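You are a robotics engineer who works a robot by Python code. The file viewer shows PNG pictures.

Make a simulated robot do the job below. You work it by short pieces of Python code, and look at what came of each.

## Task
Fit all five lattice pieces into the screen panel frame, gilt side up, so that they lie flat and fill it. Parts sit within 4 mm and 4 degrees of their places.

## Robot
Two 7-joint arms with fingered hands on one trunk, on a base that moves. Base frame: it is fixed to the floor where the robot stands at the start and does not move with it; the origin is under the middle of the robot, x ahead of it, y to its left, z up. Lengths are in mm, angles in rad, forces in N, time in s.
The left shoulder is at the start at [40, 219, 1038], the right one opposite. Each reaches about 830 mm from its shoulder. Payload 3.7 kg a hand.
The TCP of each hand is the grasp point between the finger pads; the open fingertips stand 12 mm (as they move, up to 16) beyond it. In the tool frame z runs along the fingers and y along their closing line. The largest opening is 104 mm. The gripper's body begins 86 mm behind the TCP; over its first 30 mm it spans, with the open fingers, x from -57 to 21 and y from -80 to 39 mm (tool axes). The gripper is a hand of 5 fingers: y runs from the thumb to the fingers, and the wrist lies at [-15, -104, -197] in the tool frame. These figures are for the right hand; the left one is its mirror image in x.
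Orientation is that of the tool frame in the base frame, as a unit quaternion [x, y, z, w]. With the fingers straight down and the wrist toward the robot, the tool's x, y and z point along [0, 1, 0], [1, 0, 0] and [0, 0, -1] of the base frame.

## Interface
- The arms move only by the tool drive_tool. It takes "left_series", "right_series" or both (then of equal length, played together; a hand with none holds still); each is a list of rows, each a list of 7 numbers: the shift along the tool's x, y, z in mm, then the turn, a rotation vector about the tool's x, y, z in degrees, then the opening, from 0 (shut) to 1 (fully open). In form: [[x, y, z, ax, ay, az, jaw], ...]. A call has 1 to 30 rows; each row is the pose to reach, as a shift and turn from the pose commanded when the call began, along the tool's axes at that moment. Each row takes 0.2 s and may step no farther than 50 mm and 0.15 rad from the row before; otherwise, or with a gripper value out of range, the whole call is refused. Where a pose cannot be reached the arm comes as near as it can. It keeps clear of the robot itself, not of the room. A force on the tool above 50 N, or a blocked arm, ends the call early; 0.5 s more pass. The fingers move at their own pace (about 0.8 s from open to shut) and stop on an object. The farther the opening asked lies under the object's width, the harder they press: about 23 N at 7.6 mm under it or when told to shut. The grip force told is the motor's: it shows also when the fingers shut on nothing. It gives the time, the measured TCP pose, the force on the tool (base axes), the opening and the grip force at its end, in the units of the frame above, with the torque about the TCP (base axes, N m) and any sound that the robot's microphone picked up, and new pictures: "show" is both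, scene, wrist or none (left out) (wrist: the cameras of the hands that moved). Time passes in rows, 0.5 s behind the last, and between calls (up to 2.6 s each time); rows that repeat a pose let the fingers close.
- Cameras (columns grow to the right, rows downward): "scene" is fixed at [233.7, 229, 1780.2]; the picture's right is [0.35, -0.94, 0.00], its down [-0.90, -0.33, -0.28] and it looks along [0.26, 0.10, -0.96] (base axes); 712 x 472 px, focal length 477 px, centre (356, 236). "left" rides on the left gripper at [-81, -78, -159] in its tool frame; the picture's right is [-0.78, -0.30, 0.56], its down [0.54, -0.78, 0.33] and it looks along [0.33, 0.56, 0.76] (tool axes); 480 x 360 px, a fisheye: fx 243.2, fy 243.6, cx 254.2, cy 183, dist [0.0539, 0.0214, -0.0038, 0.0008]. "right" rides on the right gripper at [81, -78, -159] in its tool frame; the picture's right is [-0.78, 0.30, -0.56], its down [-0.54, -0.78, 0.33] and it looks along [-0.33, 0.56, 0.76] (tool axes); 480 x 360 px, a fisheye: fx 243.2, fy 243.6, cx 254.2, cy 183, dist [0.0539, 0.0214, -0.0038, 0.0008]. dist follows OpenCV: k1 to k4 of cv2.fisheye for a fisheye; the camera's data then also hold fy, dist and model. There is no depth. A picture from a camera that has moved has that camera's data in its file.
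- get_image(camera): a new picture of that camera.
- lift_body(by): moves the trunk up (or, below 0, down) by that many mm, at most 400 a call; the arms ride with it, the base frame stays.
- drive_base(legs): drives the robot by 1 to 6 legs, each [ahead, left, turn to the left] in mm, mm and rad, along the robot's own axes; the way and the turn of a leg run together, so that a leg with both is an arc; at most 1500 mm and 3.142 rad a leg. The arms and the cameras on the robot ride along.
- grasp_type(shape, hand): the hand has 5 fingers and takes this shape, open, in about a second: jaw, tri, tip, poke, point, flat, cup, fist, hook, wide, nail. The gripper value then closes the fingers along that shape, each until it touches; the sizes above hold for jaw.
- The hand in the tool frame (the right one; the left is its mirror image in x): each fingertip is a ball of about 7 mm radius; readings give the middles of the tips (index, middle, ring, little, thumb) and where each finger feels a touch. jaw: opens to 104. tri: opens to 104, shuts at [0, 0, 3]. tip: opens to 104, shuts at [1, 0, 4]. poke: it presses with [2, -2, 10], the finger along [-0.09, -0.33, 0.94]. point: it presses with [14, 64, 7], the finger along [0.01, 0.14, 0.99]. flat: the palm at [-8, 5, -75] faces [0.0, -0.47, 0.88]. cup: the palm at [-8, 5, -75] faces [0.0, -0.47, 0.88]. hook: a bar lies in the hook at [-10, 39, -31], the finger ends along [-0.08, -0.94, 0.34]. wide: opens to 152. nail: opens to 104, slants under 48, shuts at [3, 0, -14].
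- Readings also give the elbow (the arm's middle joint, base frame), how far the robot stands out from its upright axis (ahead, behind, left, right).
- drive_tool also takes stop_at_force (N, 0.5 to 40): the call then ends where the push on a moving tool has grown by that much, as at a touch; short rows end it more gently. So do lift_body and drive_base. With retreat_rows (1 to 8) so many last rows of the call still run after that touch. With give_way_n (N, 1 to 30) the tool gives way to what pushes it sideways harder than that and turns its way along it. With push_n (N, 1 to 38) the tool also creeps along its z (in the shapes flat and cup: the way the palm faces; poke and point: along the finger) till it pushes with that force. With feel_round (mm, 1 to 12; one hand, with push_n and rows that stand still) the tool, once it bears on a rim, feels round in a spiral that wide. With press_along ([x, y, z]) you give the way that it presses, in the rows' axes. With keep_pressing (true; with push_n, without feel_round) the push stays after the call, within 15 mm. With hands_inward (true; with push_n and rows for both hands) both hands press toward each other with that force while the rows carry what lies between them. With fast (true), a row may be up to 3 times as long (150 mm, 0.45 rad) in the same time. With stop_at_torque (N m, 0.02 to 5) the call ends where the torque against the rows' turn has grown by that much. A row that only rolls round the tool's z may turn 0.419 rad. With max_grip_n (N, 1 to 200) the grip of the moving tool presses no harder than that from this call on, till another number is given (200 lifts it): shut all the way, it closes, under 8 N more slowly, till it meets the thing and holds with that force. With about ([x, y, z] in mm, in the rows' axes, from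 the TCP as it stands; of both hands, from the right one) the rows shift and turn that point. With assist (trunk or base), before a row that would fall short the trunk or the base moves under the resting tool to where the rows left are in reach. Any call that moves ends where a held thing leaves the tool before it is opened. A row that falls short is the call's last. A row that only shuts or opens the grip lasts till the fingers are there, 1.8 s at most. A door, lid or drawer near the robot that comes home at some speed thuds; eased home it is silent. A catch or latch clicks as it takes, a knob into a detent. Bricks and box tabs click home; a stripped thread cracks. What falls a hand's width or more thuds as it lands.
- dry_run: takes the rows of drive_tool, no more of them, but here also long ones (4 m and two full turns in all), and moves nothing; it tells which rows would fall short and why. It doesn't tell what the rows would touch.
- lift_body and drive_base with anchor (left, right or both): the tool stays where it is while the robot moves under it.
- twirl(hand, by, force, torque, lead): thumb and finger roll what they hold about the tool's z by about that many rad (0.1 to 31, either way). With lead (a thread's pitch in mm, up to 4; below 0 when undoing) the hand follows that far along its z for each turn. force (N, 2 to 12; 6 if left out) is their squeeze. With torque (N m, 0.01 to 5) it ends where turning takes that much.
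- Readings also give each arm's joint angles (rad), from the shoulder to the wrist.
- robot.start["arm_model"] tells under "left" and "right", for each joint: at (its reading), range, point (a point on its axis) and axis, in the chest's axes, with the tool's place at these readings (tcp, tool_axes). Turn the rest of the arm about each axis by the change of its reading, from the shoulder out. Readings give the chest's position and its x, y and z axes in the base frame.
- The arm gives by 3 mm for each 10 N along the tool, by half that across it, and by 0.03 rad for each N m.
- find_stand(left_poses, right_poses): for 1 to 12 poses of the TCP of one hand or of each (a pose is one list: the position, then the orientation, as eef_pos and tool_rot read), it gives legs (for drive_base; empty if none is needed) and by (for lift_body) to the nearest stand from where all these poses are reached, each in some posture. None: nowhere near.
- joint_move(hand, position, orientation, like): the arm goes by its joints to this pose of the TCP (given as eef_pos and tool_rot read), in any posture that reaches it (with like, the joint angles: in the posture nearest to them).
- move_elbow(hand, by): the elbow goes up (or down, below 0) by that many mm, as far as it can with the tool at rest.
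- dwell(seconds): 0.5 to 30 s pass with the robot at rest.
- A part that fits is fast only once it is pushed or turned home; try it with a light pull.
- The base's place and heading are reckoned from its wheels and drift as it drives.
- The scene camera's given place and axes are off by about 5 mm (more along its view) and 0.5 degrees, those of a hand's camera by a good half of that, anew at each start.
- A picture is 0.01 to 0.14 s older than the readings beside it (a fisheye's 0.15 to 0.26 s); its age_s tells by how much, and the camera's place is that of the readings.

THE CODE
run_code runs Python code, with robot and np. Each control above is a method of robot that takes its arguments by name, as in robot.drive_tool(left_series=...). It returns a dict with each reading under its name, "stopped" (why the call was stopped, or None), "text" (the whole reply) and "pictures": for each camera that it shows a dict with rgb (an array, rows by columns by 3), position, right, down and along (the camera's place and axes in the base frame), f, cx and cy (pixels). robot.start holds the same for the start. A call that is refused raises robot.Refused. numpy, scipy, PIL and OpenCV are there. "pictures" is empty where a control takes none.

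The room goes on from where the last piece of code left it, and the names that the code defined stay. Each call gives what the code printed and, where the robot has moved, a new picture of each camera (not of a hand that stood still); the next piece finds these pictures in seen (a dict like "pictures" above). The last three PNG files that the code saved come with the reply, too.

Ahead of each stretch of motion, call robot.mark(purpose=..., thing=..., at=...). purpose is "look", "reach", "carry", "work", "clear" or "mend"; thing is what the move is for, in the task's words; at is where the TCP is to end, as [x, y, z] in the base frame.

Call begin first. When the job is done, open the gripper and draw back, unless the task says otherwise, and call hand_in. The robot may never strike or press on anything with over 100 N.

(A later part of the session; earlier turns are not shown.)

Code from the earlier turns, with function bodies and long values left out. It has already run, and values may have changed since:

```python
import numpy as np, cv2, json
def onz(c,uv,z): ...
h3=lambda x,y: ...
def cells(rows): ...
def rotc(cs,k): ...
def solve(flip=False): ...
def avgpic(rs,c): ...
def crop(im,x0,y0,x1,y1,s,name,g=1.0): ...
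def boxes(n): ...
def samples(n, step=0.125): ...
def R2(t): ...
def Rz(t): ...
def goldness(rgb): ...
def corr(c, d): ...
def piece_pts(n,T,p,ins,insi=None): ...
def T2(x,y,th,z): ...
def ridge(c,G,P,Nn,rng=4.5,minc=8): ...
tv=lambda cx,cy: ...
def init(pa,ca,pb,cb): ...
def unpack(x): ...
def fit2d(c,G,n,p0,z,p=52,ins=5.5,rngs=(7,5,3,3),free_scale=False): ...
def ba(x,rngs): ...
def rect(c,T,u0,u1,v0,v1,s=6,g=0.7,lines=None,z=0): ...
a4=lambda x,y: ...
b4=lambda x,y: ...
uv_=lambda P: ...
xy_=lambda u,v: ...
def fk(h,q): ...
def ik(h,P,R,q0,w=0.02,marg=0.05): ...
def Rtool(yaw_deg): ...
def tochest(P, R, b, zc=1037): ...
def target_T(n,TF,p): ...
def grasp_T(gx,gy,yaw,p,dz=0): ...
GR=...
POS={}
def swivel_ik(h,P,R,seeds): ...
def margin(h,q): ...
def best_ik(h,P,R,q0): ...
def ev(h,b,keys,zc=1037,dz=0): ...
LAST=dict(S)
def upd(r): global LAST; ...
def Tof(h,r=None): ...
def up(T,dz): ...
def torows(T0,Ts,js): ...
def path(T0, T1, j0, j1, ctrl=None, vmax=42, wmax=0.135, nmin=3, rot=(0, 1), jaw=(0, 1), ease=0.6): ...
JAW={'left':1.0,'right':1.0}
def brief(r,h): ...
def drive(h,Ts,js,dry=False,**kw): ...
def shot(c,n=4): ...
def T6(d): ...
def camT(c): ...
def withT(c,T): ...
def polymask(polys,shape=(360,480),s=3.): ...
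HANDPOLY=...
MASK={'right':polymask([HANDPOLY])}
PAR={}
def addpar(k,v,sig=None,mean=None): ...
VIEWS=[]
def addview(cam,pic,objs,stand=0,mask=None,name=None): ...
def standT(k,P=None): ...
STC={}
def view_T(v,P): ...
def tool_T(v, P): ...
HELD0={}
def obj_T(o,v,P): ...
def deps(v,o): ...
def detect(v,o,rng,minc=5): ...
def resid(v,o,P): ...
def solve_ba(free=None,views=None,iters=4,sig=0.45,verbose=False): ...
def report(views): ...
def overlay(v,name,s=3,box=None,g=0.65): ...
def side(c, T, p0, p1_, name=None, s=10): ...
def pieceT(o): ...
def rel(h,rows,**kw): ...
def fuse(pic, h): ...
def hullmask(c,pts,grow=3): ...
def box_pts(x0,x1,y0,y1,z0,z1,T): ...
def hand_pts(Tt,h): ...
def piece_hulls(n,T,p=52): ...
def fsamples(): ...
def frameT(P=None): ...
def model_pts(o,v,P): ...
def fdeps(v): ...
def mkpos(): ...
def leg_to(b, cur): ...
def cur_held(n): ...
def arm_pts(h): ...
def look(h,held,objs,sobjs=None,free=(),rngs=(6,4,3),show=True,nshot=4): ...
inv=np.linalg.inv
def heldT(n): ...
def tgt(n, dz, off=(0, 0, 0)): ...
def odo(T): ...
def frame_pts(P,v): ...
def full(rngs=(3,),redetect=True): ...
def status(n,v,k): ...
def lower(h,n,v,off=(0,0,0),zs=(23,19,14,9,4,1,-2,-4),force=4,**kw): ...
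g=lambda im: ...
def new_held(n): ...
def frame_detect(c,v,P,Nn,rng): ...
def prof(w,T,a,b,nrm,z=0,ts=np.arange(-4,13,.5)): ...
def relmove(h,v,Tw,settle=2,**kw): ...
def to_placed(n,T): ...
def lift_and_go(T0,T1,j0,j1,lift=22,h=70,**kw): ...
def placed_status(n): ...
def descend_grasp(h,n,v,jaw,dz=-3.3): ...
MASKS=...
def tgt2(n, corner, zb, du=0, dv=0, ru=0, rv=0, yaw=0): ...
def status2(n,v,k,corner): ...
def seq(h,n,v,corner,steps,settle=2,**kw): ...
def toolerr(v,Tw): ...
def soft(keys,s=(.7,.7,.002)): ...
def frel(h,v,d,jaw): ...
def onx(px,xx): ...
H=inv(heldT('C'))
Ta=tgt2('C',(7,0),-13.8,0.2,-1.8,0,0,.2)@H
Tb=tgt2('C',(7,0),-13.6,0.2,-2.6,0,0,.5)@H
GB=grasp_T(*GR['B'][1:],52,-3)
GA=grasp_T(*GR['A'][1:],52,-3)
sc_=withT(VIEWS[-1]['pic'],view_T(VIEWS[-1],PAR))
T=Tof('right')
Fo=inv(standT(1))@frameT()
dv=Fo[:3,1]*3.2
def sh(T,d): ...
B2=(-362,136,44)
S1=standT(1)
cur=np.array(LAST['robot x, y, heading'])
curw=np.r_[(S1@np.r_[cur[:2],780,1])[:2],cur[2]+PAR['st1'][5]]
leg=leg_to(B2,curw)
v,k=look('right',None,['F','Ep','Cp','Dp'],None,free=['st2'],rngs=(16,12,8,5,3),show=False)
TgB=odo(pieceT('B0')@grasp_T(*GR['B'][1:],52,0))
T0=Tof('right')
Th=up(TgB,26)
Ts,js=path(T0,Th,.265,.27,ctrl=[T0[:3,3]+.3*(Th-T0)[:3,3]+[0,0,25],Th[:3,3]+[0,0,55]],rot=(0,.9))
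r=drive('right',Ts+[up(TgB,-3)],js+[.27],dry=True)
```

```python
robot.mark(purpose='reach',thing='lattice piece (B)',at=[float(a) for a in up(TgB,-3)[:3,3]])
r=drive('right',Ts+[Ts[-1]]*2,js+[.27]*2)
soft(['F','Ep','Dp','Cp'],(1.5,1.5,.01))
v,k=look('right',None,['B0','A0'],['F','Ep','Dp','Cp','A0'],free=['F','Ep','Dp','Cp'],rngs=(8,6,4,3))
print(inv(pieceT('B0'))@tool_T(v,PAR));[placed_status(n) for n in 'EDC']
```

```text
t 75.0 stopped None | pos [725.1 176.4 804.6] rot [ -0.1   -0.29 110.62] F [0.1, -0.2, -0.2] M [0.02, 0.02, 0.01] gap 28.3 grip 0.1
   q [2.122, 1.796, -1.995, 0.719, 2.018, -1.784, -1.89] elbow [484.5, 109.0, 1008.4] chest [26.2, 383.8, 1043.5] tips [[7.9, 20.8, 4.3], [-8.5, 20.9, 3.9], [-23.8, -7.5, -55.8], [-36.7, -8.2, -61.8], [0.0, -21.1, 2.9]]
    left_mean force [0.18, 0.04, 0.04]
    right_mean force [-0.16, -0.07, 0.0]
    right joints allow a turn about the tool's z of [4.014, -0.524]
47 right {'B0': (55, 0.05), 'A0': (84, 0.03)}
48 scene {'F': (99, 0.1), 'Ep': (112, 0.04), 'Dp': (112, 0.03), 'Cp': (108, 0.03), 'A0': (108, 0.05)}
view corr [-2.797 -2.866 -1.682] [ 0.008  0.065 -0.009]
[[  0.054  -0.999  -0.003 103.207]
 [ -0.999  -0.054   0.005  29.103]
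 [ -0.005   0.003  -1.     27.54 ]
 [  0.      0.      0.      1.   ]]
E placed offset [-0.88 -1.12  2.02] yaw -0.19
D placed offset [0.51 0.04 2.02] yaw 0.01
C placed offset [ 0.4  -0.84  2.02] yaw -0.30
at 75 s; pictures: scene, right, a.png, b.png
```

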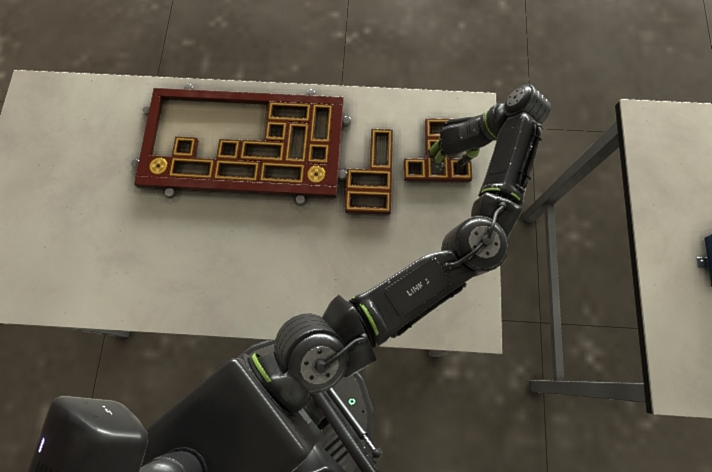

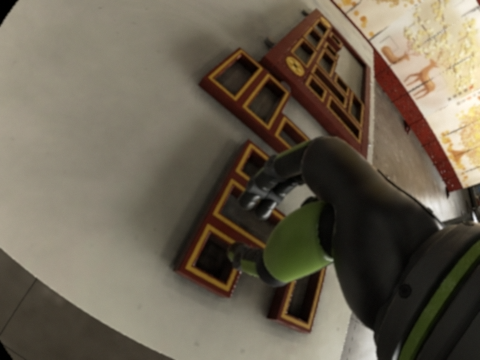

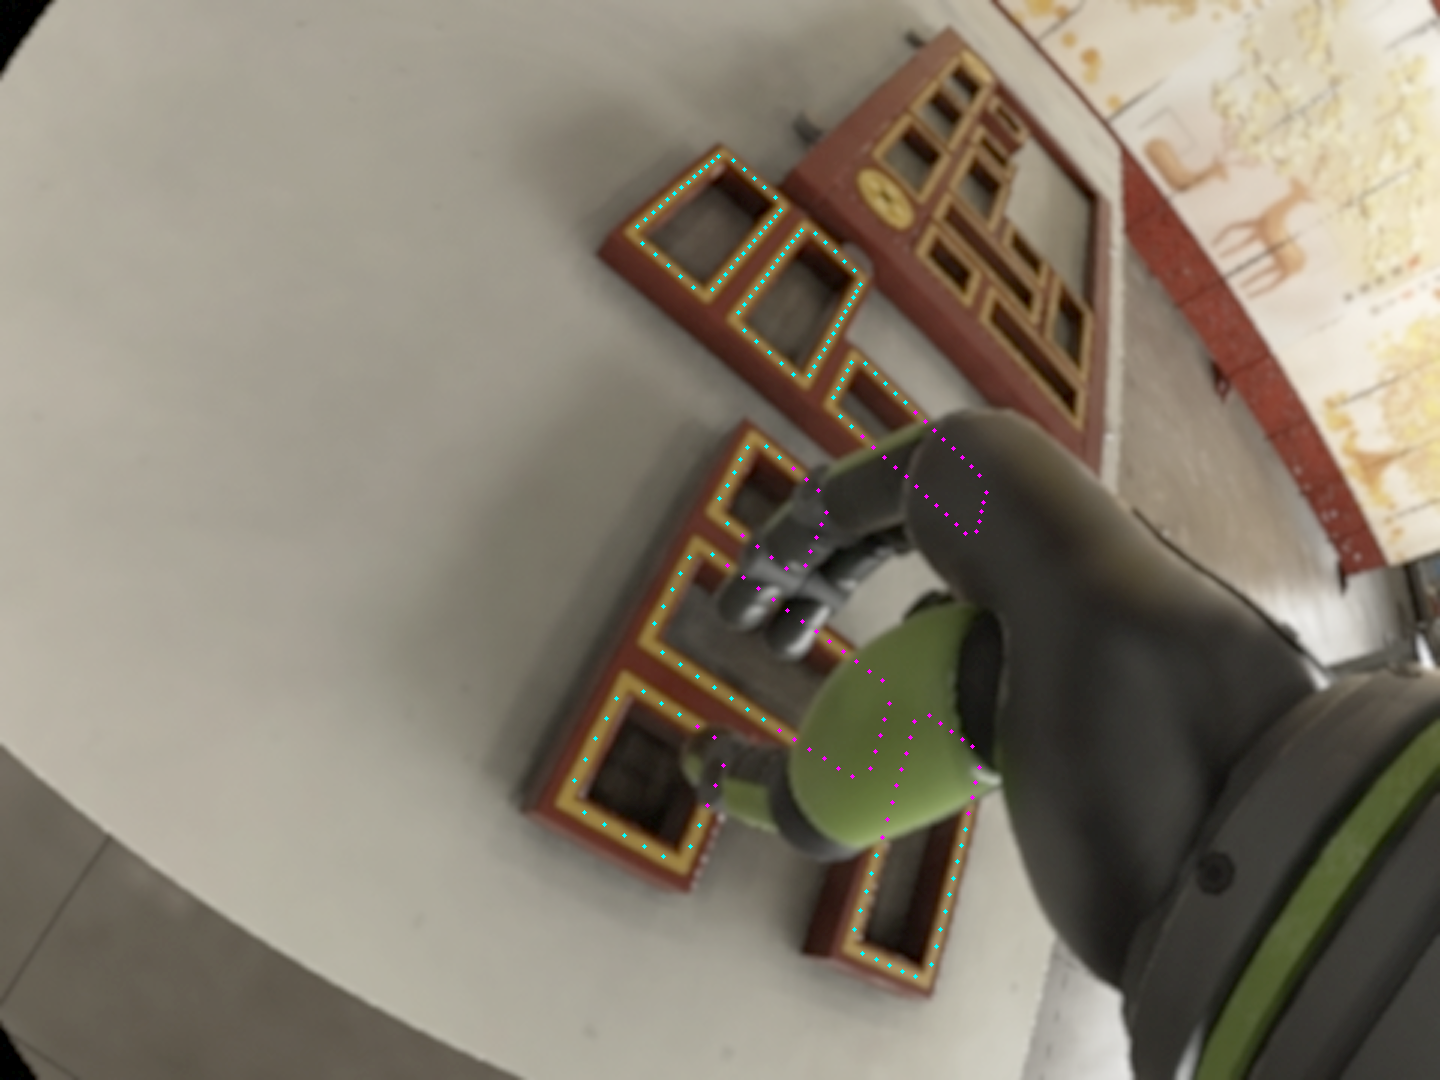

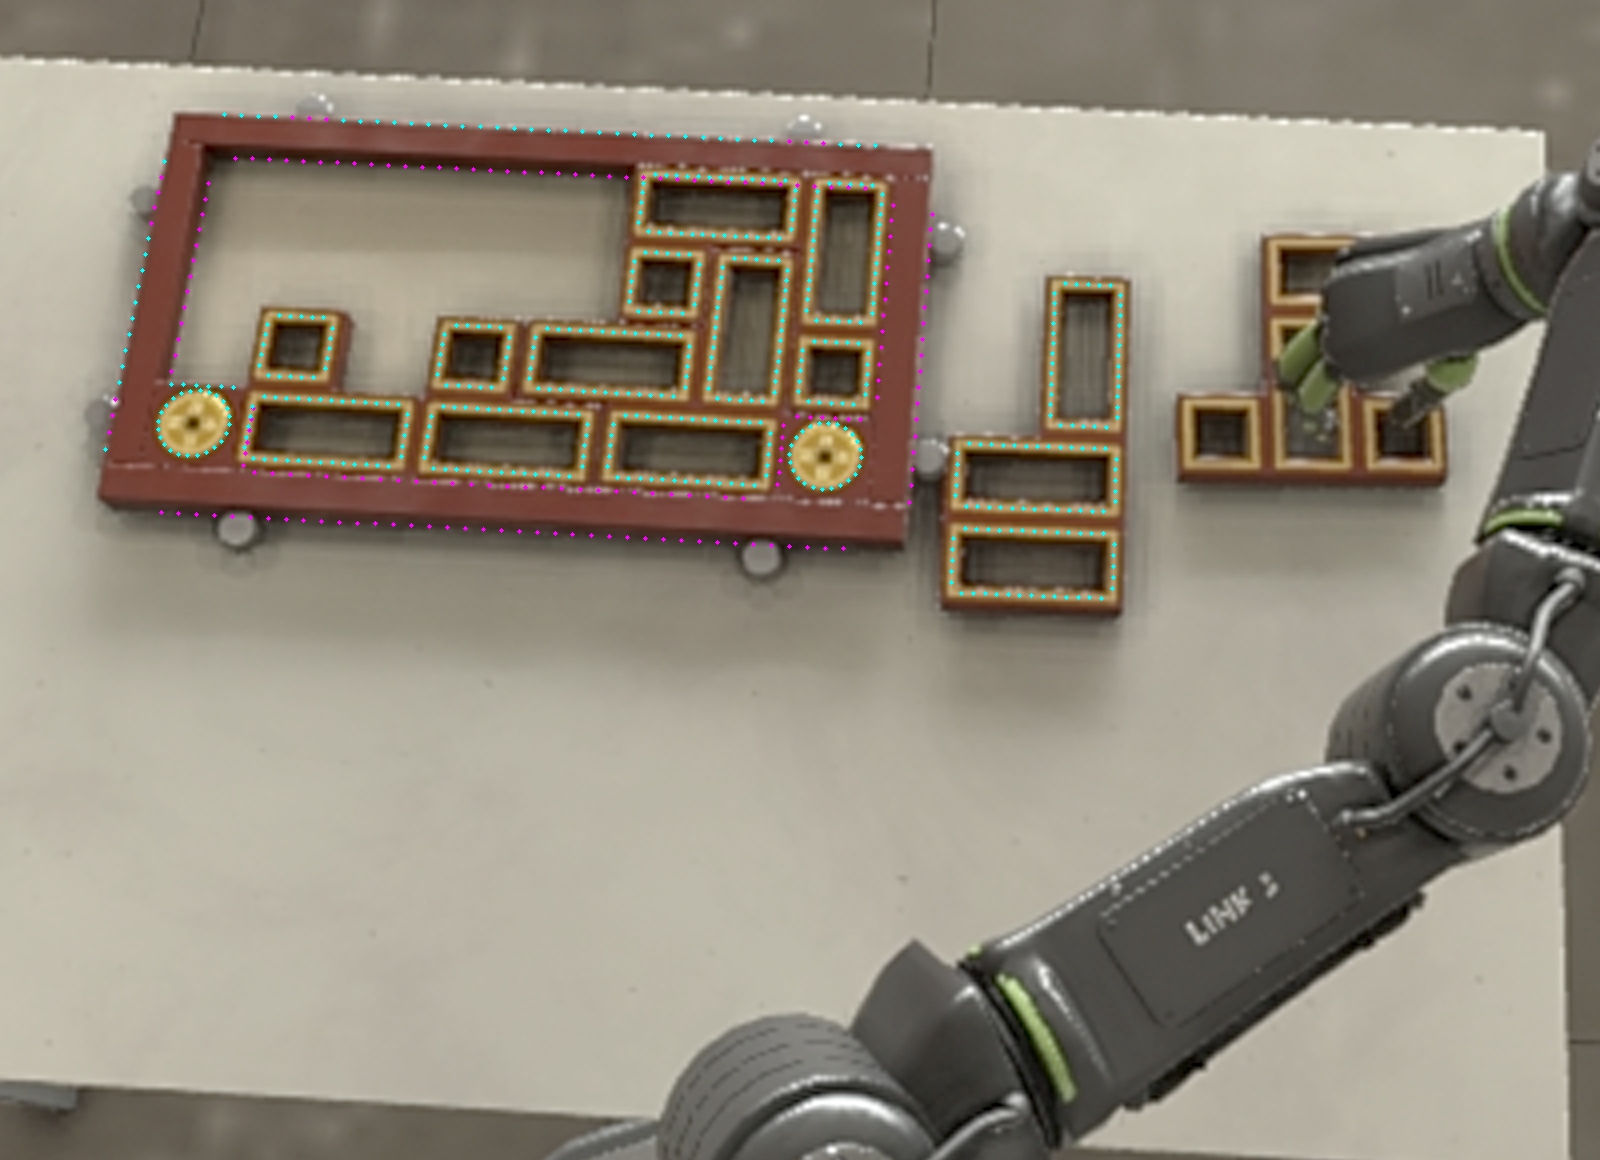

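```python
def grab22(n,v,gx,gy,yaw,grip,dz=-2.9):
    T0=tool_T(v,PAR);Tg=pieceT(n+'0')@grasp_T(gx,gy,yaw,PAR['geo'][0],0)
    zs=[21,15,10,5,1,-1.5,dz];js=[.27,.27,.27,.27,.24,.235,.235]
    r=upd(robot.drive_tool(right_series=torows(T0,[up(Tg,z) for z in zs],js),stop_at_force=5));brief(r,'right')
    if r['stopped'] is not None: return None
    r=rel('right',[[0,0,0,0,0,0,0]],max_grip_n=grip)
    T=Tof('right')
    robot.mark(purpose='carry',thing='lattice piece (%s)'%n,at=[float(T[0,3]),float(T[1,3]),float(T[2,3]+50)])
    r=rel('right',[[0,0,-z,0,0,0,0] for z in (4,14,30,44,50,50)])
    HELD0[n+'h']=inv(up(Tg,dz))@pieceT(n+'0');addpar(n+'h',np.zeros(6),[10,10,10,.2,.2,.2]);MASK['right']=MASKS['narrow']
    return Tg
Tg=grab22('B',v,2.012,.572,91,200)
if Tg is not None:
    v,k=look('right','B',['A0'],['F','A0'],rngs=(10,8,6,4,3));print(inv(heldT('B')))
```

```text
t 76.9 stopped None | pos [725.2 175.  773.6] rot [ -0.19   0.38 108.3 ] F [-0.5, -0.3, -0.7] M [-0.01, 0.04, 0.02] gap 22.4 grip 0.0
   q [2.155, 1.799, -2.161, 0.702, 2.103, -1.691, -1.911] elbow [482.1, 111.7, 1002.8] chest [26.2, 383.8, 1043.5] tips [[8.1, 19.2, 3.5], [-8.7, 19.9, 3.1], [-25.4, -6.1, -54.8], [-36.1, -8.6, -62.5], [-0.7, -19.2, 2.9]]
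    right joints allow a turn about the tool's z of [5.061, -0.175]
t 78.0 stopped None | pos [725.2 175.1 773.7] rot [ -0.09   0.28 108.3 ] F [0.3, 0.2, 0.8] M [0.04, 0.0, -0.01] gap 12.0 grip 23.1
   q [2.155, 1.799, -2.161, 0.702, 2.103, -1.691, -1.911] elbow [482.1, 111.7, 1002.8] chest [26.3, 383.8, 1043.5] tips [[10.3, 13.8, 4.2], [-8.3, 14.9, 4.1], [-25.1, -6.3, -60.2], [-35.7, -7.6, -66.7], [-0.3, -16.2, 3.4]]
    left_mean force [0.09, -0.03, -0.11]
    right_mean force [-0.05, 0.3, 0.24]
    right_touch [[10.1, 8.9, 4.5], [-8.0, 10.4, 3.7], None, None, [0.5, -11.4, 3.5]]
    right joints allow a turn about the tool's z of [5.061, -0.175]
t 79.7 stopped None | pos [726.2 174.6 823.2] rot [  0.     0.38 108.3 ] F [0.1, 0.8, -0.1] M [-0.03, 0.05, -0.03] gap 12.0 grip 23.4
   q [2.086, 1.792, -1.885, 0.728, 1.974, -1.813, -1.819] elbow [483.4, 110.3, 1014.0] chest [26.4, 383.7, 1043.5] tips [[10.3, 13.8, 4.2], [-8.3, 14.9, 4.1], [-25.9, -4.7, -65.6], [-37.7, -6.1, -70.6], [-0.3, -16.2, 3.4]]
    right_touch [[8.9, 10.1, 4.4], [-8.4, 10.0, 3.7], None, None, [1.0, -11.1, 3.0]]
    right joints allow a turn about the tool's z of [3.84, -0.524]
49 right {'Bh18': (42, 0.03), 'A0': (73, 0.04)}
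50 scene {'Bh18': (22, 0.06), 'F': (99, 0.11), 'A0': (108, 0.04)}
held change [ 2.4   -4.319  0.327] [-1.401 -0.753  2.021]
view corr [-0.476 -2.459 -0.491] [ 0.088 -0.04  -0.018]
[[ -0.018  -1.     -0.013 103.037]
 [ -1.      0.018   0.025  30.454]
 [ -0.024   0.013  -1.     -3.786]
 [  0.      0.      0.      1.   ]]
at 80 s; pictures: scene, right, a.png, b.png
```

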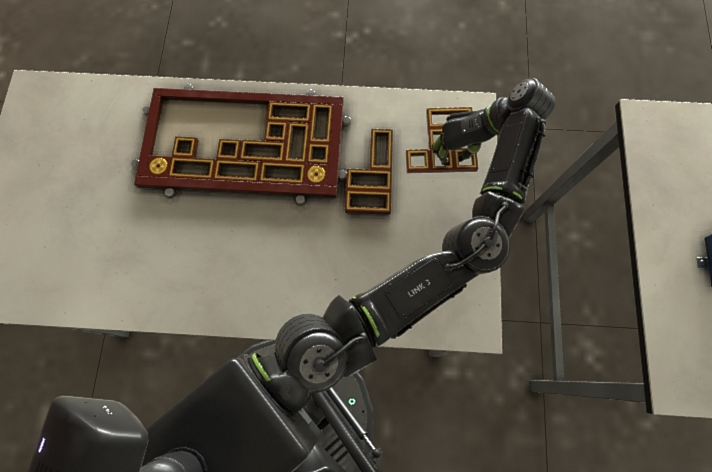

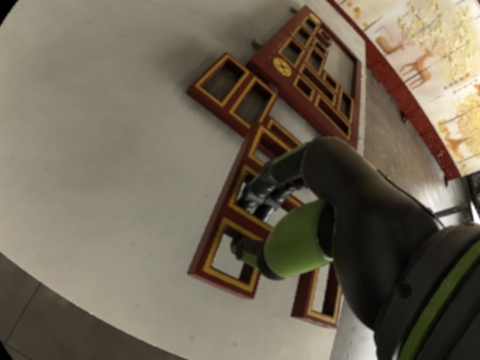

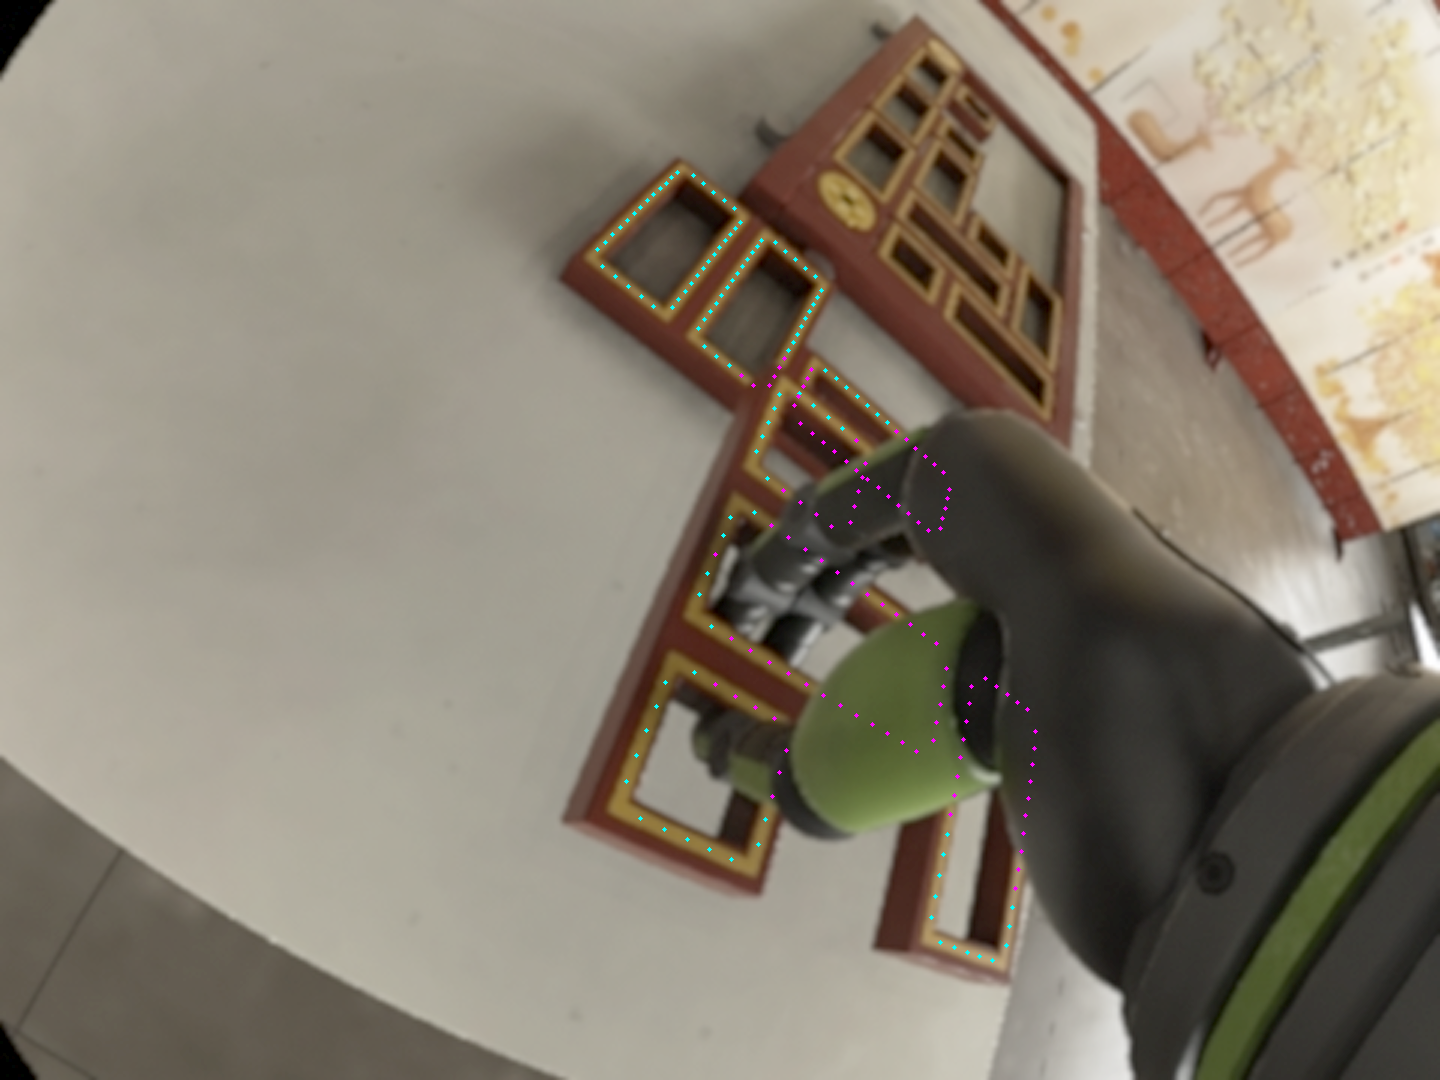

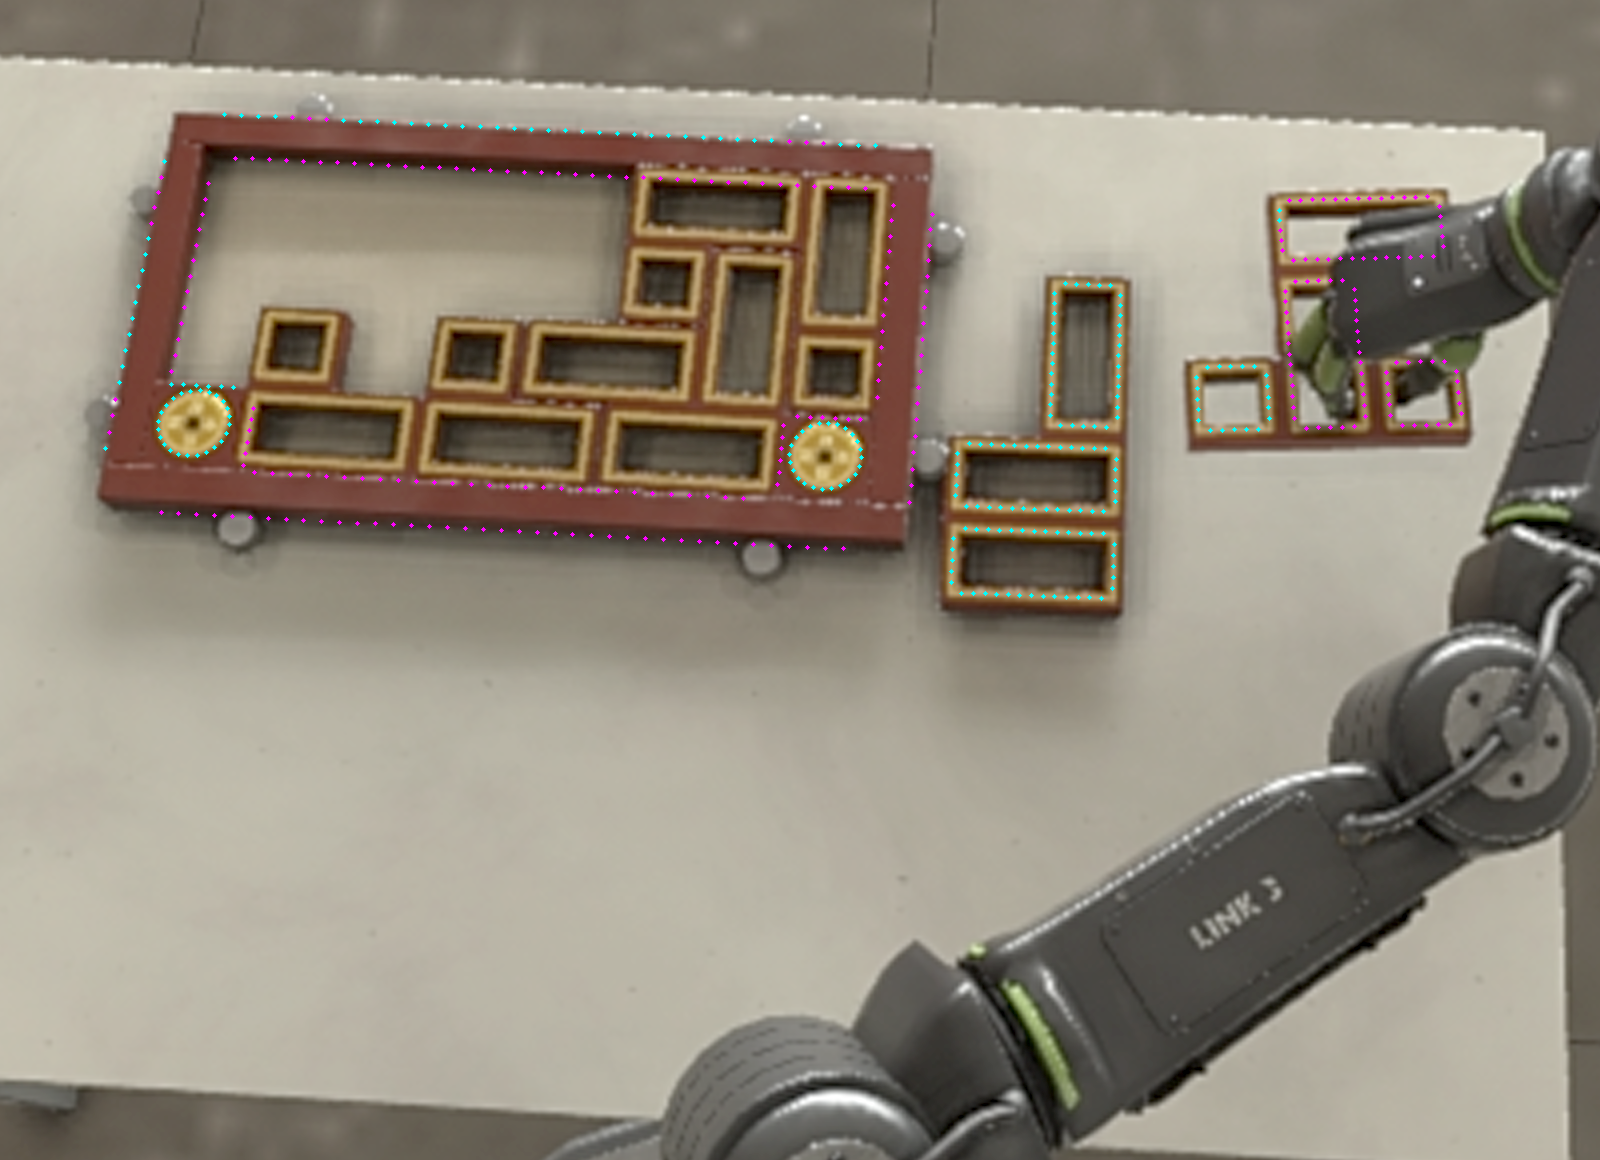

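```python
Th=odo(tgt2('B',(0,4),12,3,-3,-3,-4,-.2)@inv(heldT('B')));T0=Tof('right')
Ts,js=path(T0,Th,0,0,ctrl=[T0[:3,3]+[0,0,20]+.2*(Th-T0)[:3,3],Th[:3,3]+[0,0,35]-.1*(Th-T0)[:3,3]],rot=(0,.9));Ts+=[Th]*2;js+=[0,0]
r=drive('right',Ts+[odo(tgt2('B',(0,4),-15,-2,2)@inv(heldT('B')))],js+[0],dry=True)
if 'every row is in reach' in r['text']:
    robot.mark(purpose='carry',thing='lattice piece (B) to its place in the frame',at=[float(a) for a in odo(tgt2('B',(0,4),-14)@inv(heldT('B')))[:3,3]])
    r=drive('right',Ts,js)
    VS=np.array([1.5,1.5,1.5,.002,.002,.002])
    v,k=look('right','B',['F','Ep','Cp'],['F','Ep','Dp','Cp'],rngs=(8,6,4,3));status2('B',v,k,(0,4))
```

```text
21 rows: every row is in reach
right fingertips at the last pose, as now bent (base frame): [[602.0, 840.0, 771.0], [607.0, 822.0, 773.0], [590.0, 803.0, 842.0], [592.0, 791.0, 848.0], [575.0, 823.0, 773.0]]
t 84.7 stopped None | pos [587.1 821.2 810.6] rot [-5.45  1.22 14.23] F [-0.7, -0.2, -0.7] M [0.01, 0.04, 0.0] gap 12.1 grip 23.3
   q [1.702, 0.379, -1.99, 0.993, 1.244, -1.312, 1.461] elbow [475.4, 510.2, 1075.6] chest [25.6, 387.1, 1043.8] tips [[9.0, 14.1, 4.6], [-7.3, 13.9, 4.3], [-24.6, -4.3, -65.2], [-37.7, -6.1, -70.6], [-0.3, -16.2, 3.4]]
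    left_mean force [-0.11, -0.11, -0.01]
    right_mean force [0.05, 0.28, -0.91]
    right_touch [[8.6, 9.8, 4.0], [-8.0, 9.8, 4.3], None, None, [0.4, -10.4, 2.9]]
    right joints allow a turn about the tool's z of [0.524, -1.745]
51 right {'Bh19': (44, 0.03), 'F': (28, 0.2), 'Ep': (44, 0.06), 'Cp': (25, 0.05)}
52 scene {'Bh19': (1, 0.18), 'F': (55, 0.09), 'Dp': (108, 0.03), 'Cp': (47, 0.03)}
held change [-0.231  1.985  0.33 ] [-1.396 -0.235 -0.701]
view corr [ 0.45   0.516 -1.51 ] [-0.073  0.057 -0.042]
B corner du,dv,zb [ 4.57 -8.07 13.91] ru,rv,yaw [-3.01 -2.47 -0.56]
at 85 s; pictures: scene, right, a.png, b.png
```

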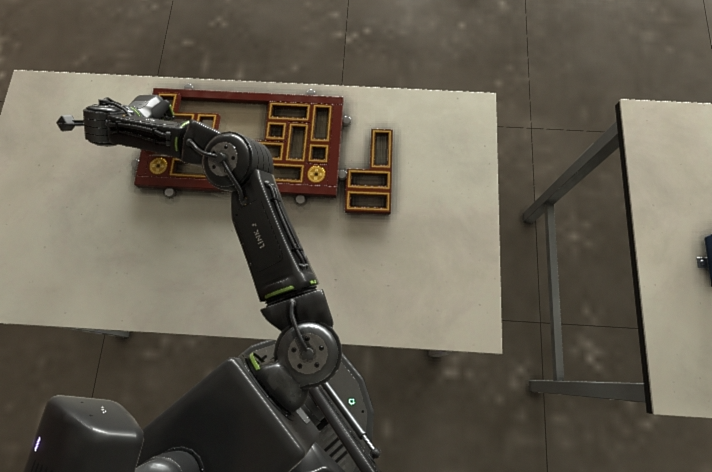

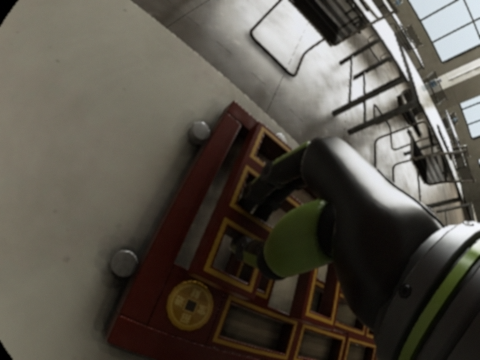

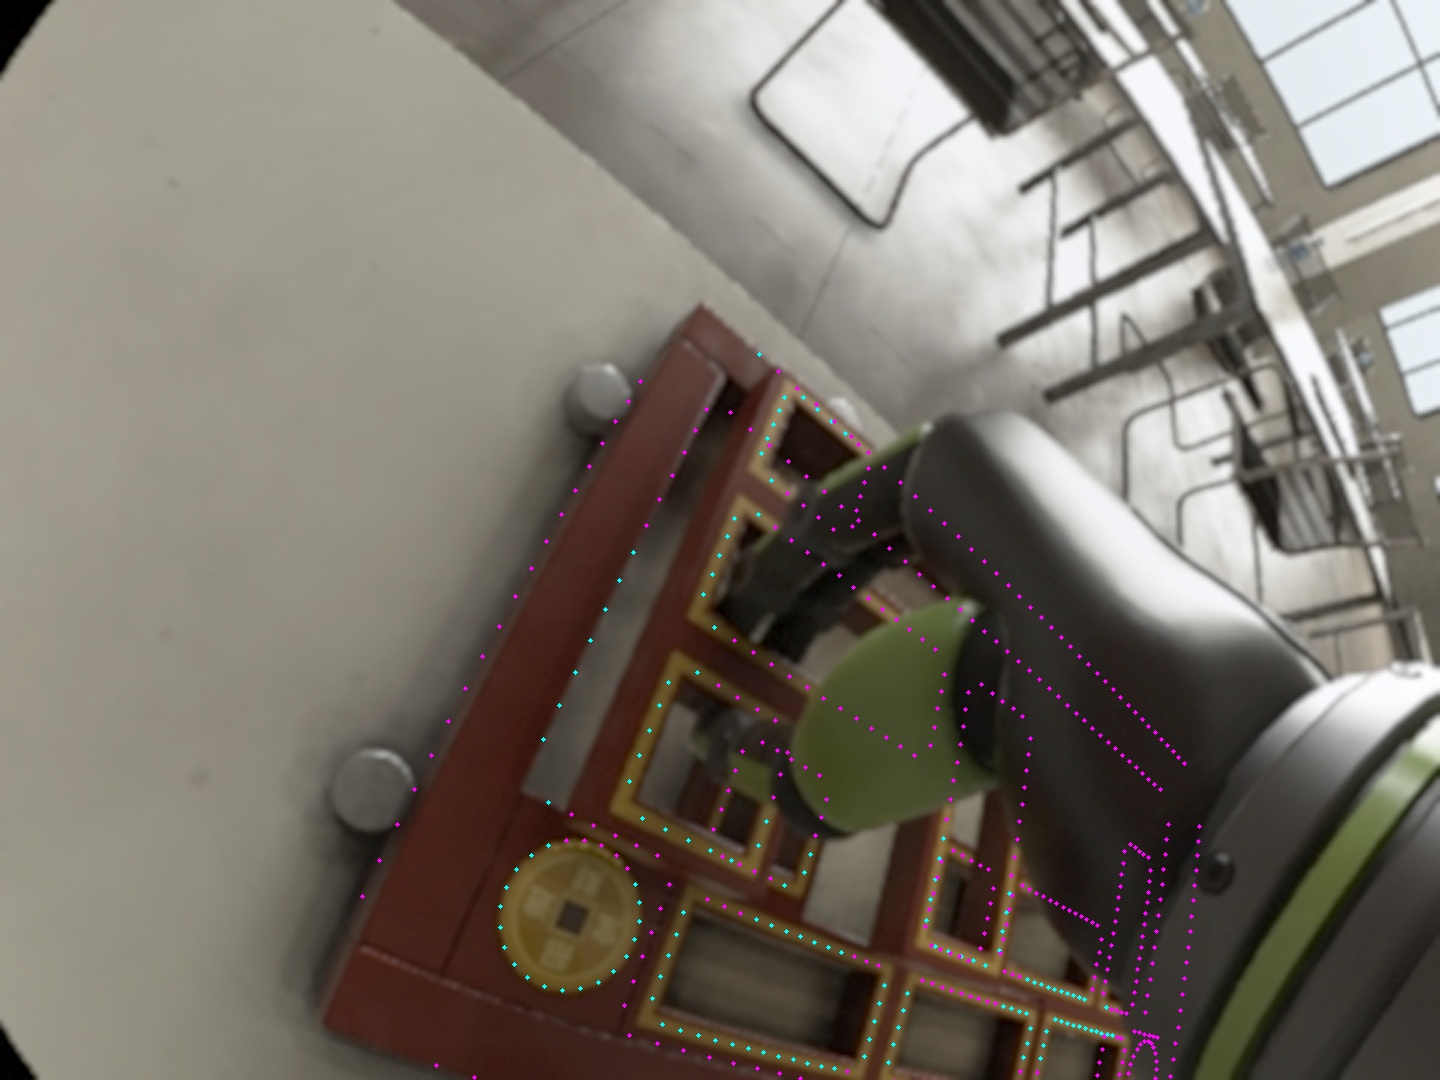

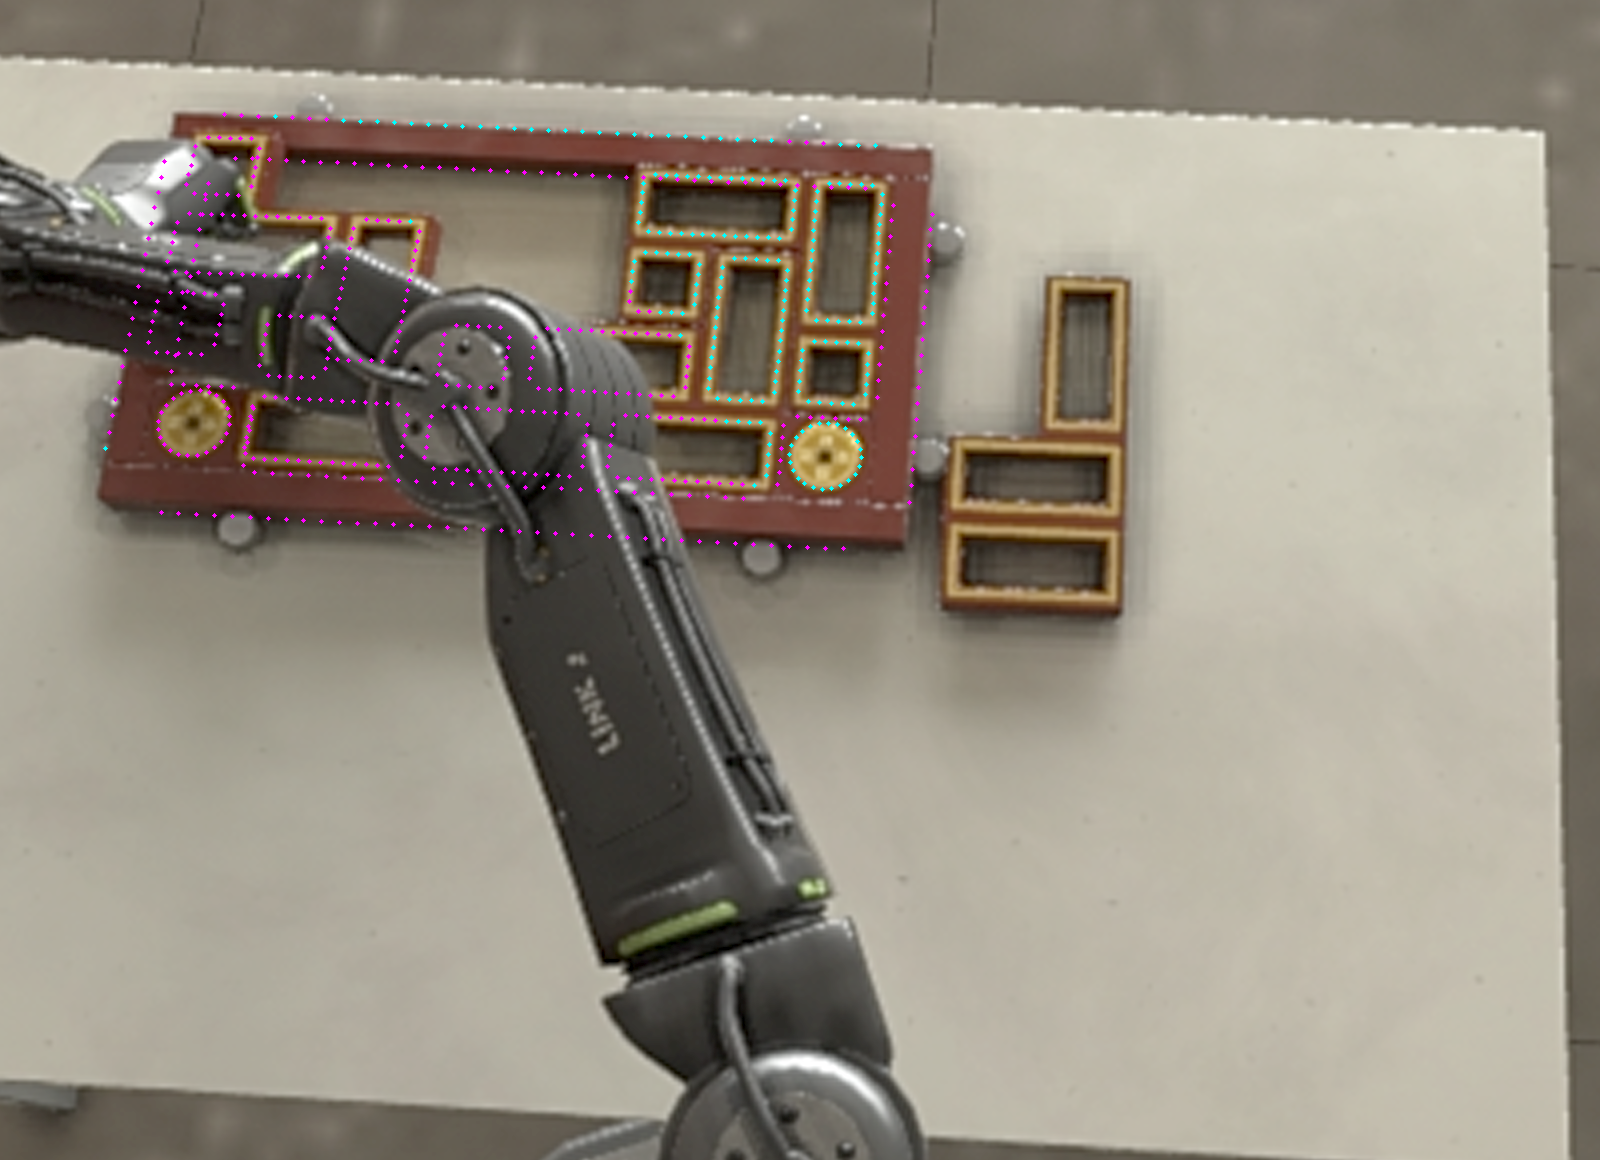

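```python
r,Tw=seq('right','B',v,(0,4),[(9,4,-6,-3.1,-3.7,-.3),(4,3.2,-4,-3.2,-4.8,-.3),(-1,3,-3.2,-3.2,-5,-.3),(-4.5,2.5,-2.6,-3.2,-5,-.3),(-4.8,0,-.5,-3.2,-5,-.3),(-4.8,-2.5,1.4,-3.2,-5,-.3)],stop_at_force=6)
v,k=look('right','B',['F','Ep','Cp'],['F','Dp','Cp'],rngs=(6,4,3));status2('B',v,k,(0,4));toolerr(v,Tw)
```

```text
t 86.4 stopped None | pos [593.9 829.9 793.2] rot [-8.22  1.38 14.07] F [-2.0, -5.0, 0.5] M [0.02, 0.02, 0.0] gap 12.0 grip 23.1
   q [1.637, 0.29, -1.979, 0.801, 1.26, -1.307, 1.356] elbow [454.7, 530.1, 1057.6] chest [25.0, 387.6, 1043.0] tips [[8.5, 14.3, 3.9], [-7.3, 13.9, 4.3], [-24.6, -4.3, -65.2], [-37.7, -6.1, -70.6], [-0.3, -16.2, 3.4]]
    left_mean force [0.11, 0.1, -0.17]
    right_mean force [-1.88, -4.13, -0.19]
    right_touch [[9.1, 9.6, 5.0], [-7.7, 10.3, 3.5], None, None, [-0.3, -11.5, 2.6]]
    right joints allow a turn about the tool's z of [0.349, -1.571]
53 right {'Bh20': (43, 0.04), 'F': (25, 0.27), 'Ep': (40, 0.06), 'Cp': (23, 0.07)}
54 scene {'Bh20': (18, 0.05), 'F': (54, 0.13), 'Dp': (112, 0.06), 'Cp': (78, 0.07)}
held change [ 0.626 -0.297 -0.156] [0.669 0.017 0.338]
view corr [ 1.034  2.237 -1.387] [-0.05   0.066 -0.075]
B corner du,dv,zb [-0.34 -0.25 -5.65] ru,rv,yaw [-3.55 -5.92 -0.27]
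tool err [ 1.57 -1.06  0.02] [-0.35 -0.26 -0.34]
at 86 s; pictures: scene, right, a.png, b.png
```

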